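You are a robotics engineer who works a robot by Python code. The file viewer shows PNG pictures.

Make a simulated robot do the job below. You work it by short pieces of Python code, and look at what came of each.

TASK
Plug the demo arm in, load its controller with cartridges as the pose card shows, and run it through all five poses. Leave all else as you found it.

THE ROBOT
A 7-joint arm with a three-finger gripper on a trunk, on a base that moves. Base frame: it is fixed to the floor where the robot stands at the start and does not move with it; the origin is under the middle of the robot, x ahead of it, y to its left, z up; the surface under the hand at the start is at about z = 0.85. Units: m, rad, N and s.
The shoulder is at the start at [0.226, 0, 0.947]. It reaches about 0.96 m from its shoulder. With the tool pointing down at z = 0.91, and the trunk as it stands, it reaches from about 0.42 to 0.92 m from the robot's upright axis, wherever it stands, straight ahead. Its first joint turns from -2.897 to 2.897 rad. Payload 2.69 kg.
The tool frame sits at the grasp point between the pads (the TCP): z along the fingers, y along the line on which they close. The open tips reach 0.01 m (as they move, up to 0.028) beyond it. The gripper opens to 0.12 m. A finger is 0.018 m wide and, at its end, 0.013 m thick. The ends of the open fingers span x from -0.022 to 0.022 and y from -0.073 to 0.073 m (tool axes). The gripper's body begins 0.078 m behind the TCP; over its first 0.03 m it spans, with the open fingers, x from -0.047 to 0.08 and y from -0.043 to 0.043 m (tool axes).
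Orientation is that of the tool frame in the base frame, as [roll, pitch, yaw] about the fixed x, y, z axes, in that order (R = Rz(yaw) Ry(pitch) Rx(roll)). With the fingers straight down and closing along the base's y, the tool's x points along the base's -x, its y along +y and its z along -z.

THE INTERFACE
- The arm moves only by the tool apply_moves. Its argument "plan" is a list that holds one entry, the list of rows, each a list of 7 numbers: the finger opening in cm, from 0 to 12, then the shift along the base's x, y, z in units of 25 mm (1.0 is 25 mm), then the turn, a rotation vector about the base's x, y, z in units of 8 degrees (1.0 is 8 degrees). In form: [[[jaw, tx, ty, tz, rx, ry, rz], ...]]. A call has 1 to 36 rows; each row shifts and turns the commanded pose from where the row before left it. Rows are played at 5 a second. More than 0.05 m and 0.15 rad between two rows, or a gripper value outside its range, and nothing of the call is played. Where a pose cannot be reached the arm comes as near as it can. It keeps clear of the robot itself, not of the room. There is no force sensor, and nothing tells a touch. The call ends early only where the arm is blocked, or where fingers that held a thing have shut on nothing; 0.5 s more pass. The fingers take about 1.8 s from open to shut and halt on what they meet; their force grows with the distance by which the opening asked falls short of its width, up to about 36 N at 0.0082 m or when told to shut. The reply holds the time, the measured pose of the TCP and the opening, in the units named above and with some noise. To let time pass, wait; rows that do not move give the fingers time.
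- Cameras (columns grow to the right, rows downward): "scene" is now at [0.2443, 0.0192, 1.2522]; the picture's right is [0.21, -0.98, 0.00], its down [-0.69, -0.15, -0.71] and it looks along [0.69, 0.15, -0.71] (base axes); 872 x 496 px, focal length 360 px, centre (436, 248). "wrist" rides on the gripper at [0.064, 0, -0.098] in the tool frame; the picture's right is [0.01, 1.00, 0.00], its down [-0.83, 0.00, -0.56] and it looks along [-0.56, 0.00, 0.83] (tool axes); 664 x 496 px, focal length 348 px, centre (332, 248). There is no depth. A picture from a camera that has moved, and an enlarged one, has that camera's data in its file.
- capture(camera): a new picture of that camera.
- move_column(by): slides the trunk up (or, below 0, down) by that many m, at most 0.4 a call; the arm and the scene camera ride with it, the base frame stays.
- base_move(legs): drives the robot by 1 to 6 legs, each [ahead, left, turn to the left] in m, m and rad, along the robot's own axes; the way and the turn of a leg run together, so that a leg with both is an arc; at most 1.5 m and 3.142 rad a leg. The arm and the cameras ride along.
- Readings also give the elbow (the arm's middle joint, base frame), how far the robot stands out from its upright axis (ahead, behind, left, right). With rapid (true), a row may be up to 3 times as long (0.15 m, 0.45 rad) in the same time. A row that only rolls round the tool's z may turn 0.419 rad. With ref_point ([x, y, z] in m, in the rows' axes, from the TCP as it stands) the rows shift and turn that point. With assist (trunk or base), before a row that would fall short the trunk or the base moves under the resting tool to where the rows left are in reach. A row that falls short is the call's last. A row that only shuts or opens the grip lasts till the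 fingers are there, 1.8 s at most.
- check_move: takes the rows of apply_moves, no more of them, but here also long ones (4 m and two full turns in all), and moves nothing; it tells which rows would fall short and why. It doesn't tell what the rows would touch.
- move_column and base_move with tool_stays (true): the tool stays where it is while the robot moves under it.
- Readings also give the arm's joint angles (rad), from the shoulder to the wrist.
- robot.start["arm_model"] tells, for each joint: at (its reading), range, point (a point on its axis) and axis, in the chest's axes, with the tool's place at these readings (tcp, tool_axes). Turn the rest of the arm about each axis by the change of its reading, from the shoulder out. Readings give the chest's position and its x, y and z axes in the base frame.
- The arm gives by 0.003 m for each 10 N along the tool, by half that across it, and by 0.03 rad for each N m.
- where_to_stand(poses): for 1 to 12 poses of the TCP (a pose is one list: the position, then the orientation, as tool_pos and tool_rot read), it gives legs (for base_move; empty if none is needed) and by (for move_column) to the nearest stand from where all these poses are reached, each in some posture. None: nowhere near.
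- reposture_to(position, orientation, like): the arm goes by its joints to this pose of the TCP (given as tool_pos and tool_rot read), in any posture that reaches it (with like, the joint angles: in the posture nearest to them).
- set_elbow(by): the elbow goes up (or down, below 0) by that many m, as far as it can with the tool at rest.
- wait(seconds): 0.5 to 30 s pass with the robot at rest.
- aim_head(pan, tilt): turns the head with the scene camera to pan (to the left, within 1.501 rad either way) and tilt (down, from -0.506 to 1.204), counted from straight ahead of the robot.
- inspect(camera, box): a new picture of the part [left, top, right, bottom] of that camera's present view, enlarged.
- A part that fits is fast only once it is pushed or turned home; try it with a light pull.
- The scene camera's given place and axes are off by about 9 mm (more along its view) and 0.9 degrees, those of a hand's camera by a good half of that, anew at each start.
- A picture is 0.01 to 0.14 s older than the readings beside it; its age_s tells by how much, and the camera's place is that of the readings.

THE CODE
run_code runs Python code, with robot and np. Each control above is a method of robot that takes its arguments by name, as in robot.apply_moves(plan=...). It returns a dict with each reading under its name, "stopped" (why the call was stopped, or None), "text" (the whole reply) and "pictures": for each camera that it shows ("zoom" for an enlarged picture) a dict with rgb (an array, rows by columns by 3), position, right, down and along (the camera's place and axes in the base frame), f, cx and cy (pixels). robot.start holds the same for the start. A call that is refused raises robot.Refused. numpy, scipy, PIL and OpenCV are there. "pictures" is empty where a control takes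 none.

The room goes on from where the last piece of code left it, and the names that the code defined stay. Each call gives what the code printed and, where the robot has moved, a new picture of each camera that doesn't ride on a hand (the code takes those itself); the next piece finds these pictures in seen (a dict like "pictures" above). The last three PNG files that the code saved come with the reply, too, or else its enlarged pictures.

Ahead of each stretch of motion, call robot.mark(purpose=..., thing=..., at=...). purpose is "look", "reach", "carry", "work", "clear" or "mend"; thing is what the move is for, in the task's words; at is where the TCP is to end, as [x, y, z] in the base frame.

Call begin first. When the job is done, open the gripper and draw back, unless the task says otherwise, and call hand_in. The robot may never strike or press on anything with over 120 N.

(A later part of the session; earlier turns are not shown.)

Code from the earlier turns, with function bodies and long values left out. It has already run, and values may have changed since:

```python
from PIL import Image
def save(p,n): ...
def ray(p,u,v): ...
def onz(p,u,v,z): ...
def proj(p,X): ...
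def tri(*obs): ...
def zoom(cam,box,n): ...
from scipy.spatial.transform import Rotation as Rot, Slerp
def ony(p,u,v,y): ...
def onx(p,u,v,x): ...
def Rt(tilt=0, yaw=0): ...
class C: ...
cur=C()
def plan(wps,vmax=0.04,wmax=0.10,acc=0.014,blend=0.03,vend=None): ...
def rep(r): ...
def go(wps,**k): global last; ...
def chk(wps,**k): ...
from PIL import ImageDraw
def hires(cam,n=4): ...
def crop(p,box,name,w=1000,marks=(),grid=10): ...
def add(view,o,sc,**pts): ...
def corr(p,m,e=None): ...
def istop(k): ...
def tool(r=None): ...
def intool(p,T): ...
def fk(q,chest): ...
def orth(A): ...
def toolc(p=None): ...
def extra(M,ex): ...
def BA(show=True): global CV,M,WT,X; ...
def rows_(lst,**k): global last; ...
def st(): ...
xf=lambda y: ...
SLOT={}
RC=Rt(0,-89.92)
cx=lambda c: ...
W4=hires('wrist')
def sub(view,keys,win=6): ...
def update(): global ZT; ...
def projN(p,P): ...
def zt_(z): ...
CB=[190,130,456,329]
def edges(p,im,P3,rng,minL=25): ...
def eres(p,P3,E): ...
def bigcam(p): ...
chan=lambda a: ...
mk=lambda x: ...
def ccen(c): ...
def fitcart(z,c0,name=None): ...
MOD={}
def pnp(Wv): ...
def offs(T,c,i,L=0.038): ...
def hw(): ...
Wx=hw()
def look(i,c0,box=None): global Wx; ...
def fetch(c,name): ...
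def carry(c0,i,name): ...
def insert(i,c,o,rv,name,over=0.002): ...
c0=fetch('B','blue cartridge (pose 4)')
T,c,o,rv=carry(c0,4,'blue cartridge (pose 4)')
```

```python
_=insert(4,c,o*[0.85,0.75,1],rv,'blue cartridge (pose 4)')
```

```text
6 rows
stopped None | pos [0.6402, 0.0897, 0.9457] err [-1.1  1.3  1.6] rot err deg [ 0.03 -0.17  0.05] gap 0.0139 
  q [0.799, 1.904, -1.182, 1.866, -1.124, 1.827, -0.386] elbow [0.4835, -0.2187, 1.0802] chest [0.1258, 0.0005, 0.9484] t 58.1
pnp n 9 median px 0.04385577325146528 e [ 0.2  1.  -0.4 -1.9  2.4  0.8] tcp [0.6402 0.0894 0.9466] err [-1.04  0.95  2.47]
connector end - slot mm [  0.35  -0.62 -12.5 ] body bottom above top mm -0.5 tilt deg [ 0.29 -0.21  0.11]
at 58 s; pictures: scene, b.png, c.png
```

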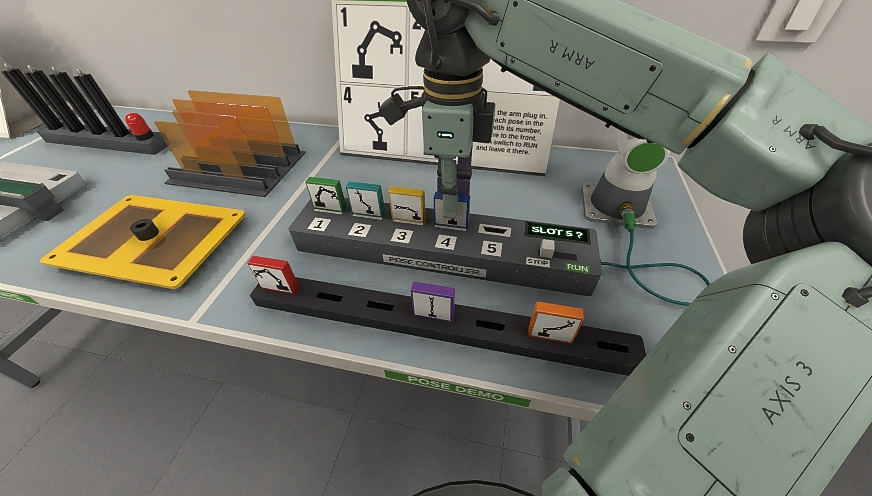

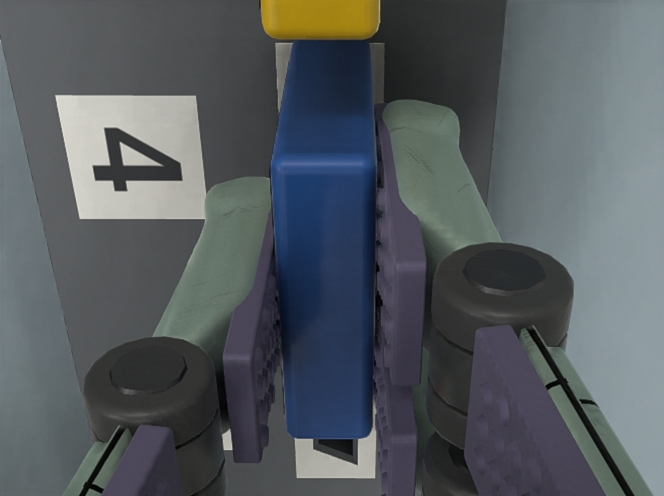

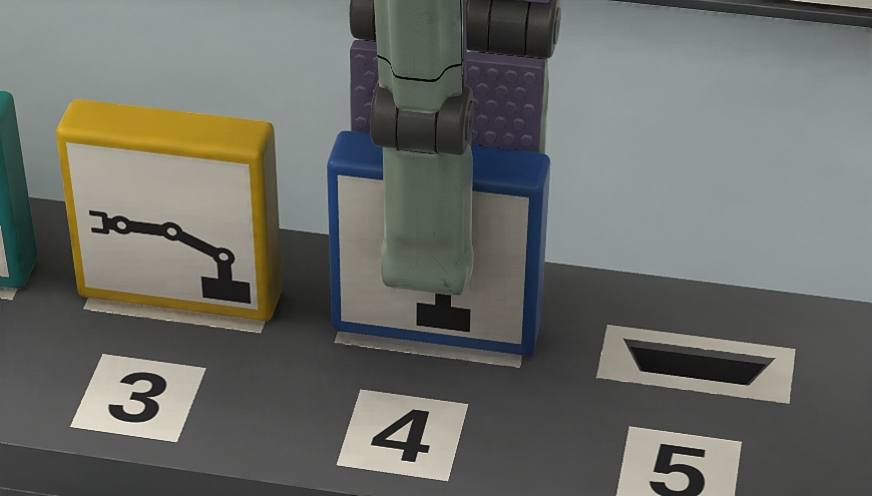

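```python
KN,e=tri((CV['S1'],475+586/8,210+278/8),(CV['W4'],1105/2,694/2));print('knob top',KN,e)
assert KN[2]<0.917
for k in X:
    if k[:3] in('run','sto'): MOD[k]=X[k]
robot.mark(purpose='clear',thing='blue cartridge (pose 4)',at=[0.64,0.08,1.0])
r=rows_([(3.2,0,0,0)])
c0=fetch('O','orange cartridge (pose 5)')
assert np.abs(c0[:2]).max()<0.0025 and last['stopped'] is None
T,c,o,rv=carry(c0,5,'orange cartridge (pose 5)')
crop(Wx,[0,0,664,496],'a.png',w=1000,grid=50)
```

```text
knob top [ 0.6073 -0.0463  0.91  ] [array([-0. ,  0.1]), array([0.4, 0.2])]
stopped None | pos [0.6407, 0.0889, 0.9441] err [-0.6  0.5 -0. ] rot err deg [ 0.03 -0.17  0.05] gap 0.0321 
  q [0.801, 1.901, -1.183, 1.871, -1.126, 1.824, -0.384] elbow [0.4837, -0.218, 1.0746] chest [0.126, 0.0005, 0.9482] t 59.1
every row is in reach
13 rows
stopped None | pos [0.4937, -0.0557, 0.9218] err [-2.8  1.8 -0.2] rot err deg [ 0.   -0.03  0.05] gap 0.0321 
  q [1.473, 1.836, -0.962, 2.342, -0.946, 1.785, -0.552] elbow [0.2858, -0.3371, 1.0576] chest [0.126, 0.0005, 0.9474] t 62.1
tcp [ 0.4935 -0.0554  0.9231] err mm [-3.   2.1  1.1] rot [-0.19 -0.11  0.02] tip [ 0.4936 -0.0556  0.8731]
expected [-1.2278  2.4099 28.0953]
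cart in tool mm [-0.82  1.81 26.96] deg [-0.1   0.76  0.17] rms 0.44
stopped None | pos [0.496, -0.0568, 0.9217] err [-1.7  0.7 -0.3] rot err deg [ 0.   -0.09  0.05] gap 0.014 
  q [1.47, 1.836, -0.965, 2.337, -0.951, 1.785, -0.555] elbow [0.2876, -0.3391, 1.0622] chest [0.126, 0.0005, 0.9474] t 63.2
cart in tool mm [-0.29 -0.03 26.89] deg [ 0.36  0.73 -0.17] rms 0.55
[0.6405 0.025  0.9627]
every row is in reach
13 rows
stopped None | pos [0.6406, 0.0271, 0.9619] err [ 0.1  2.1 -0.8] rot err deg [0.2  0.21 0.05] gap 0.014 
  q [1.009, 2.023, -1.208, 1.869, -1.026, 1.749, -0.581] elbow [0.4229, -0.2533, 1.1156] chest [0.1264, -0.0001, 0.947] t 66.1
pnp n 8 median px 0.04523248122339396 e [ 0.2 -0.4 -0.1  0.   1.9  1. ] tcp [0.6406 0.0263 0.9628] err [0.18 1.36 0.03]
cart in tool mm [-0.36 -0.   26.97] deg [ 0.27  0.49 -0.17] rms 0.55
connector end - slot mm [0.62 0.46 4.45] body bottom above top mm 16.45 tilt deg [0.23 0.12 0.33]
a.png origin 0 0 scale 1.5060240963855422
at 66 s; pictures: scene, b.png, c.png, a.png
```

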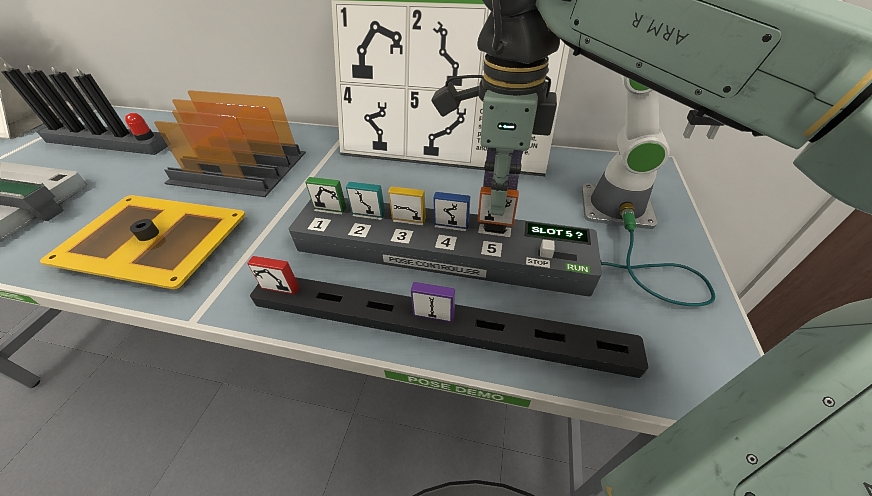

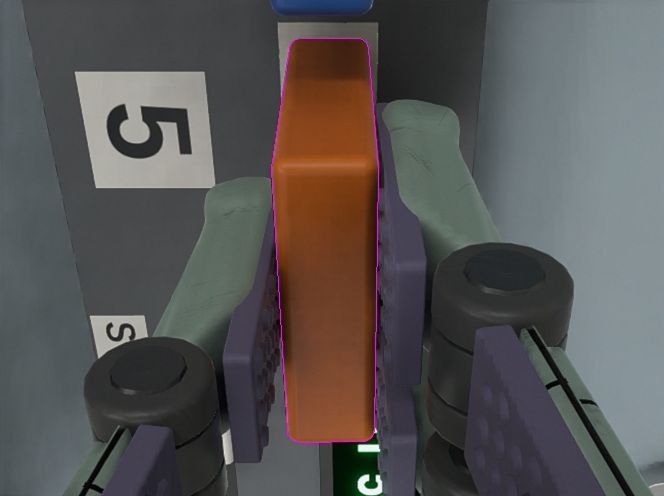

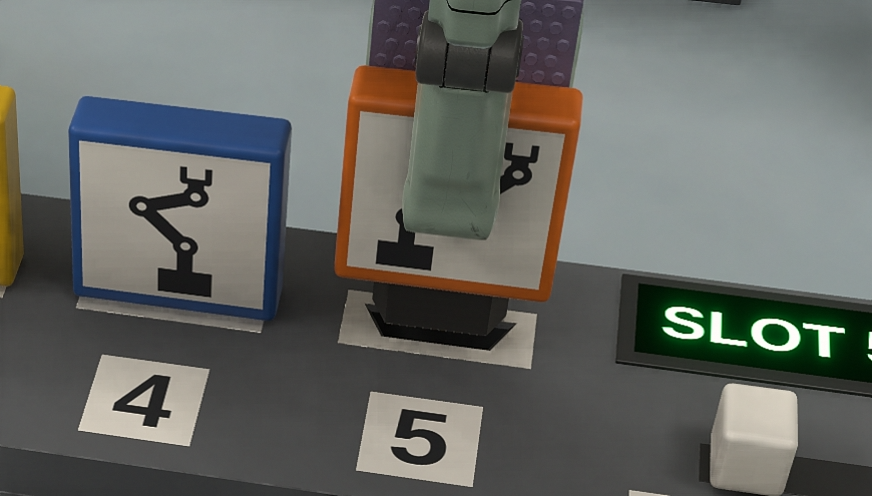

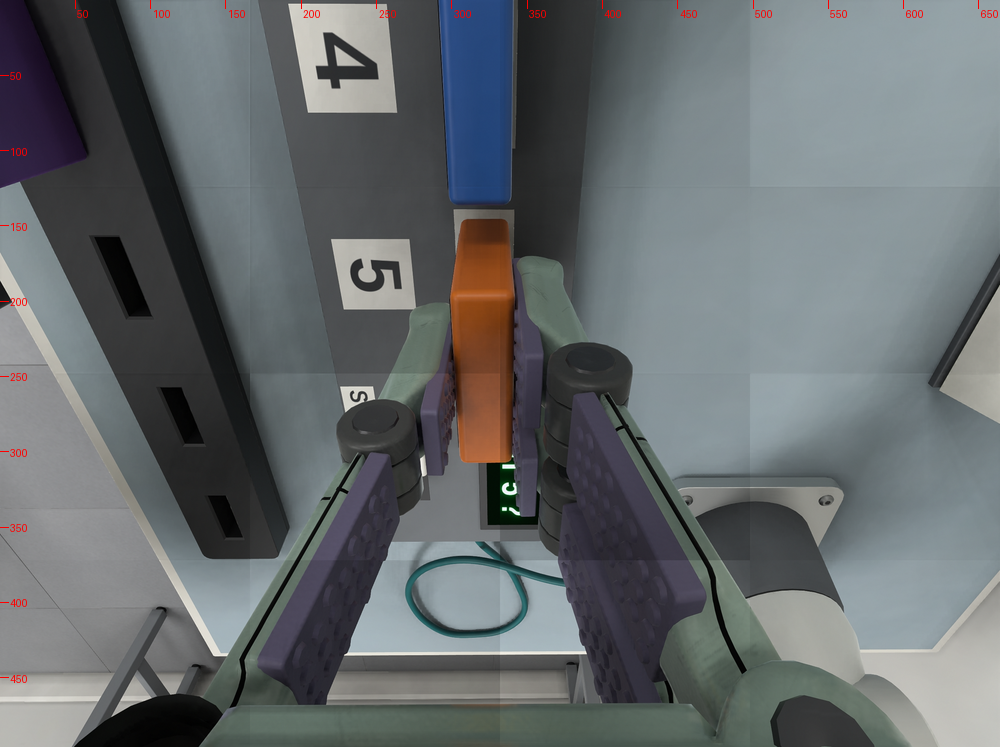

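```python
_=insert(5,c,o*[0.7,1,1],rv,'orange cartridge (pose 5)')
crop(W4,[484,290,604,385],'a.png',w=960)
for n,uv in dict(tFL=(529,310),tFR=(637,320),tBL=(540,238),tBR=(637,248)).items():print(n,onz(CV['S1'],475+uv[0]/8,210+uv[1]/8,KN[2]))
for n,uv in dict(bFL=(521,376),bFR=(620,389),trL=(506,343),trR=(813,385)).items():print(n,onz(CV['S1'],475+uv[0]/8,210+uv[1]/8,0.8935))
```

```text
6 rows
stopped None | pos [0.6401, 0.0257, 0.9465] err [0.  1.1 2.6] rot err deg [ 0.14 -0.07  0.05] gap 0.014 
  q [1.016, 2.002, -1.229, 1.904, -1.051, 1.721, -0.569] elbow [0.4264, -0.2586, 1.1108] chest [0.1261, -0.0002, 0.9471] t 67.5
pnp n 6 median px 0.05790448608597387 e [-0.4 -0.5  0.1 -0.7  1.2 -2.1] tcp [0.64   0.0261 0.9461] err [-0.05  1.49  2.26]
connector end - slot mm [  0.14   0.27 -12.17] body bottom above top mm -0.17 tilt deg [0.3  0.   0.29]
a.png origin 484 290 scale 8.0
tFL [ 0.5982 -0.0374  0.91  ]
tFR [ 0.5994 -0.0544  0.91  ]
tBL [ 0.6158 -0.0389  0.91  ]
tBR [ 0.6165 -0.0545  0.91  ]
bFL [ 0.5995 -0.0391  0.8935]
bFR [ 0.5997 -0.0551  0.8935]
trL [ 0.6067 -0.0365  0.8935]
trR [ 0.607  -0.0862  0.8935]
at 68 s; pictures: scene, b.png, c.png, a.png
```

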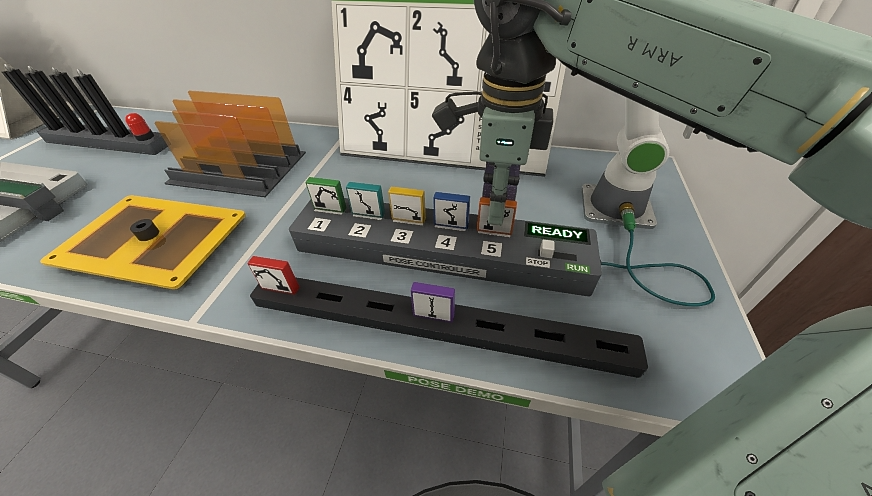

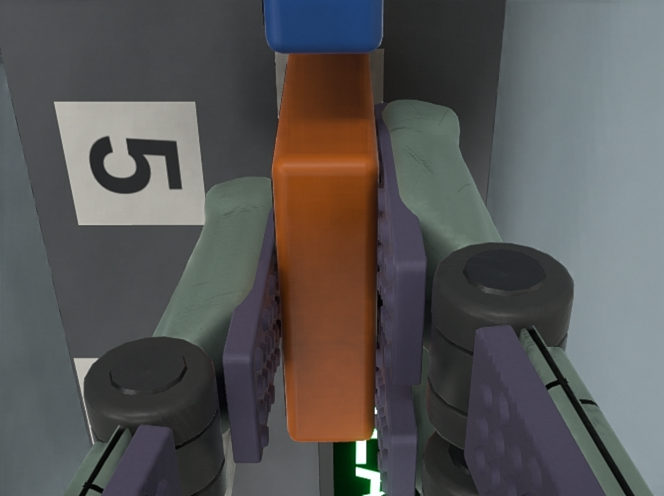

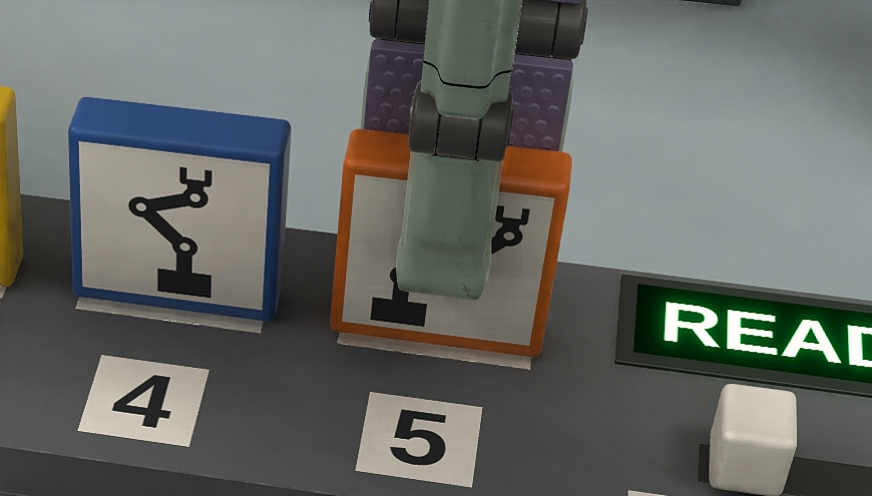

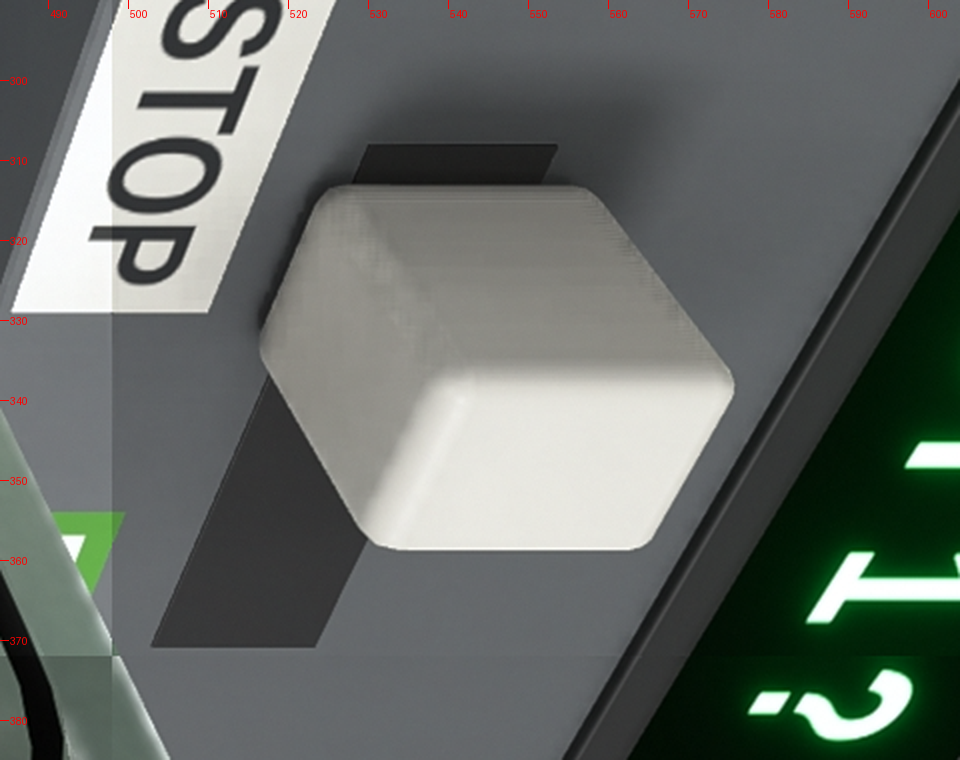

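```python
robot.mark(purpose='clear',thing='orange cartridge (pose 5)',at=[0.64,0.0,0.985])
r=rows_([(3.2,0,0,0)])
g=np.array([0.6080,-0.0475,0.9255])
wp=[((0.640,0.012,0.985),None,None),((0.634,-0.022,0.988),RC,None),(g+[0,0,0.045],None,3.4),(g,None,None)]
chk(wp,vmax=0.022,acc=0.007,blend=0.02)
robot.mark(purpose='reach',thing='STOP/RUN switch of the controller',at=[float(a) for a in g])
r=go(wp,vmax=0.022,acc=0.007,blend=0.02);st()
zoom('wrist',CB,'b.png');Z=zoom('scene',[290,160,600,300],'c.png')
```

```text
stopped None | pos [0.6403, 0.0254, 0.9442] err [0.2 0.8 0.3] rot err deg [ 0.14 -0.07  0.05] gap 0.0319 
  q [1.018, 2.0, -1.23, 1.909, -1.052, 1.717, -0.567] elbow [0.426, -0.2554, 1.107] chest [0.1264, -0.0001, 0.9469] t 68.3
11 every row is in reach
11 rows
stopped None | pos [0.6071, -0.0472, 0.9267] err [-0.9  0.3  1.2] rot err deg [-0.06  0.09  0.16] gap 0.0319 
  q [1.237, 1.92, -1.178, 2.03, -1.077, 1.744, -0.668] elbow [0.3681, -0.3063, 1.0844] chest [0.1265, -0.0001, 0.947] t 70.9
tcp [ 0.6072 -0.0469  0.9272] err mm [-0.8  0.6  1.7] rot [-0.28  0.24  0.14] tip [ 0.607  -0.0471  0.8772]
at 71 s; pictures: scene, b.png, c.png
```

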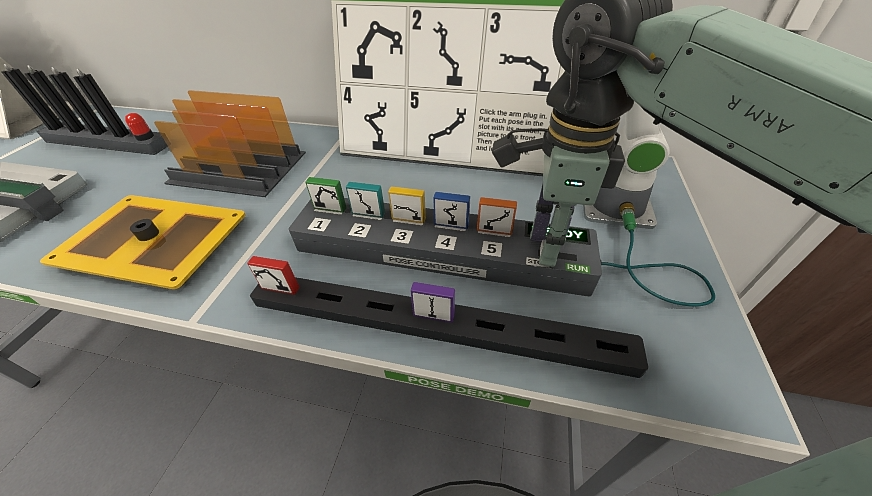

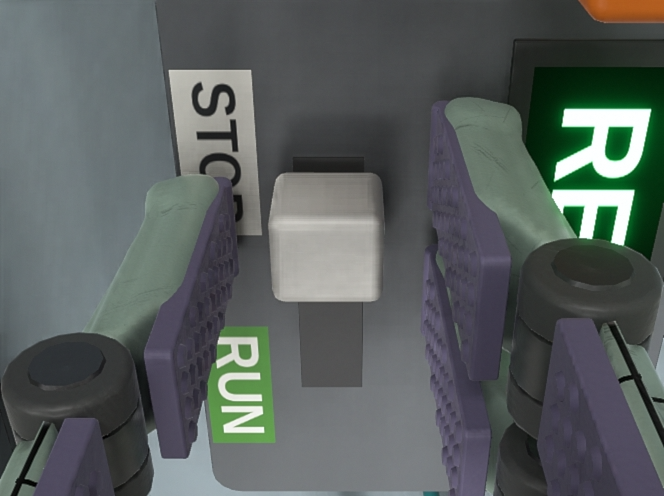

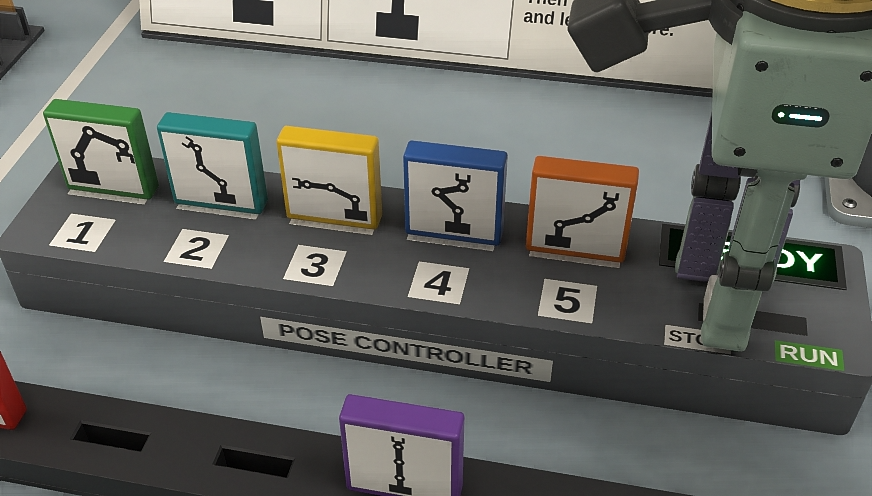

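```python
robot.mark(purpose='work',thing='STOP/RUN switch of the controller',at=[0.608,-0.0785,0.9255])
r=rows_([(1.2,0,0,0),(1.2,0,-3,0),(1.2,0,-6,0),(1.2,0,-7,0),(1.2,0,-7,0),(1.2,0,-5,0),(1.2,0,-3,0)])
zoom('wrist',CB,'b.png')
robot.mark(purpose='clear',thing='STOP/RUN switch of the controller',at=[0.50,-0.21,0.99])
r=rows_([(3.6,0,0,0)])
r=go([(cur.p+[0,0,0.055],None,4.0),((0.50,-0.21,0.99),None,8.0)],vmax=0.035,acc=0.009,blend=0.025)
Z=zoom('scene',[420,0,800,300],'c.png')
```

```text
stopped None | pos [0.6076, -0.0772, 0.9241] err [-0.4  1.3 -1.4] rot err deg [0.06 0.09 0.22] gap 0.0179 
  q [1.295, 1.894, -1.171, 2.016, -1.098, 1.77, -0.74] elbow [0.3507, -0.3133, 1.076] chest [0.1264, -0.0001, 0.9471] t 73.0
stopped None | pos [0.6077, -0.0774, 0.9241] err [-0.3  1.1 -1.4] rot err deg [0.06 0.21 0.16] gap 0.0359 
  q [1.295, 1.894, -1.173, 2.014, -1.098, 1.77, -0.742] elbow [0.3507, -0.3133, 1.076] chest [0.1264, -0.0001, 0.947] t 73.8
11 rows
stopped None | pos [0.502, -0.2104, 0.991] err [ 2.  -0.4  1. ] rot err deg [-0.17 -0.15  0.28] gap 0.0787 
  q [1.782, 1.929, -0.979, 2.021, -0.965, 1.892, -1.126] elbow [0.1865, -0.3245, 1.0929] chest [0.1264, -0.0001, 0.9466] t 76.7
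at 77 s; pictures: scene, b.png, c.png
```

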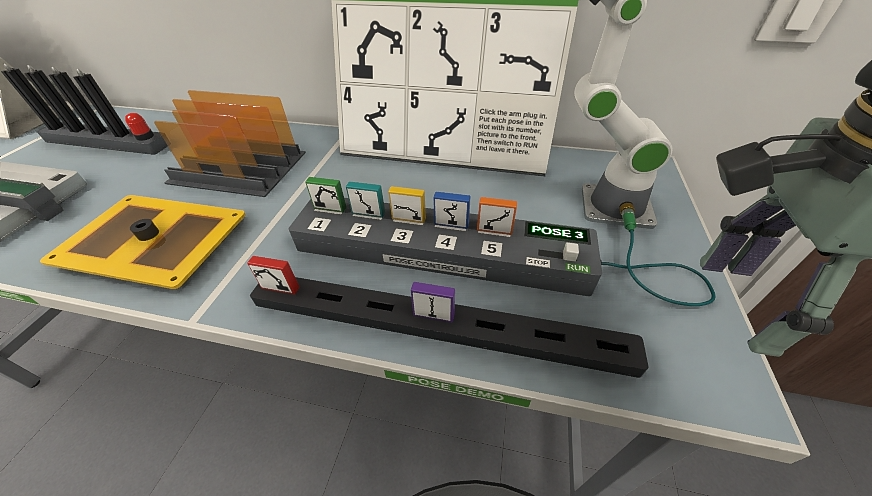

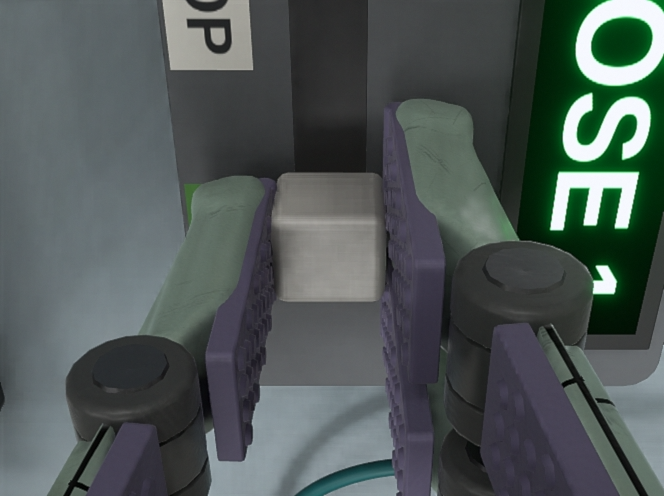

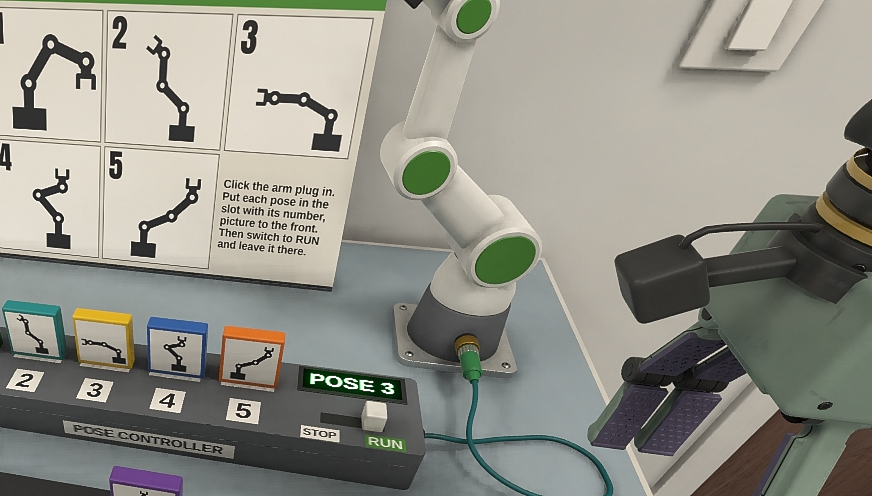

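```python
fr=[]
for dt in(1.4,1.6,1.8,1.8,2,2):
    r=robot.wait(seconds=dt)
    z=robot.inspect(camera='scene',box=[380,0,872,290])['pictures']['zoom'];im=Image.fromarray(np.asarray(z['rgb']).astype(np.uint8)).resize((630,372));ImageDraw.Draw(im).text((5,5),str(r['clock']),fill=(255,0,0));fr.append(np.array(im))
Image.fromarray(np.vstack([np.hstack(fr[i:i+2]) for i in(0,2,4)])).save('a.png')
Z=zoom('scene',[240,150,730,390],'c.png')
```

```text
at 89 s; pictures: scene, a.png, c.png
```

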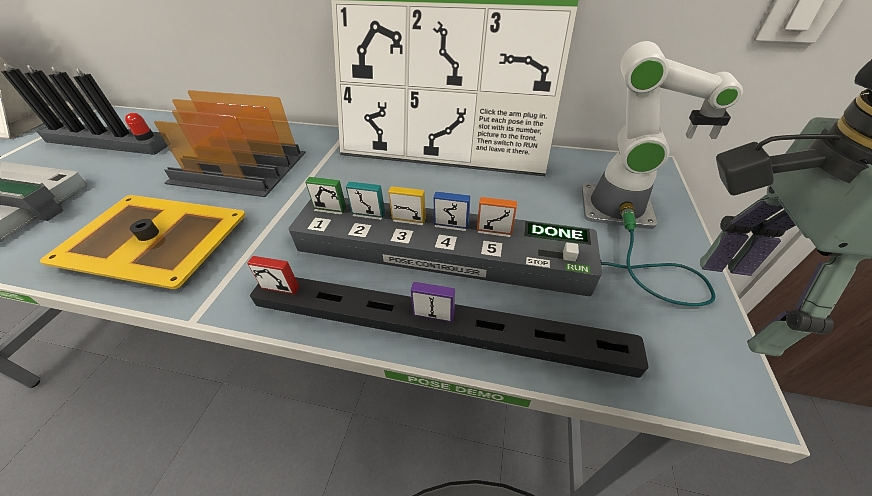

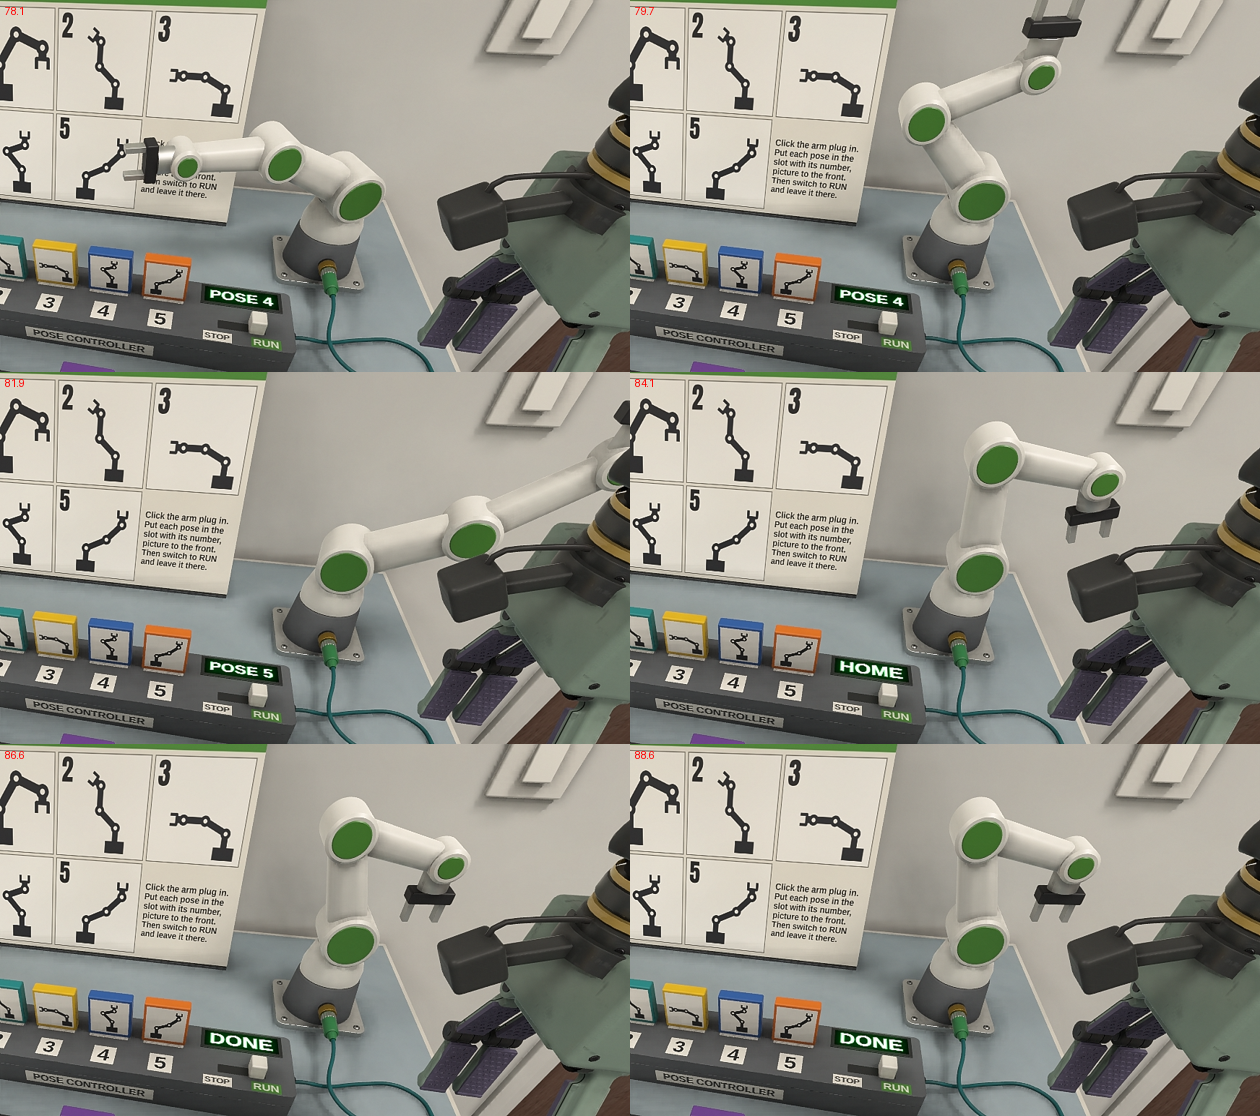

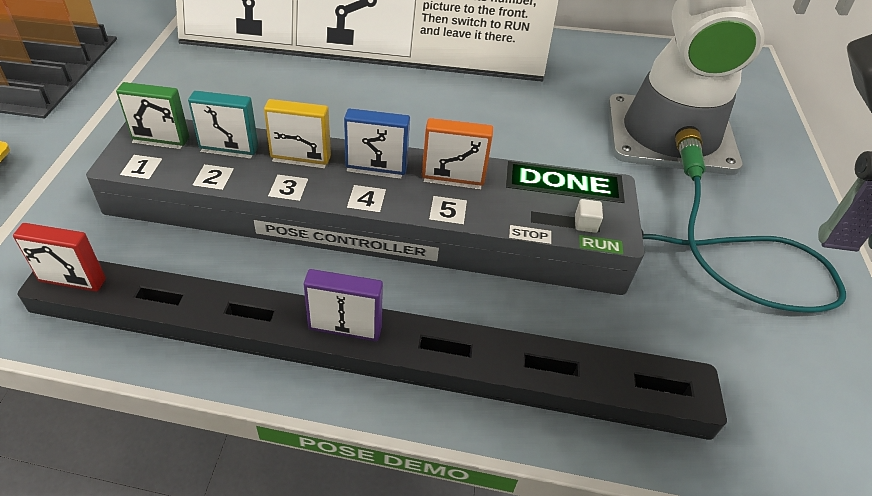

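Request:
hand_in()

```text
Handed in.
```

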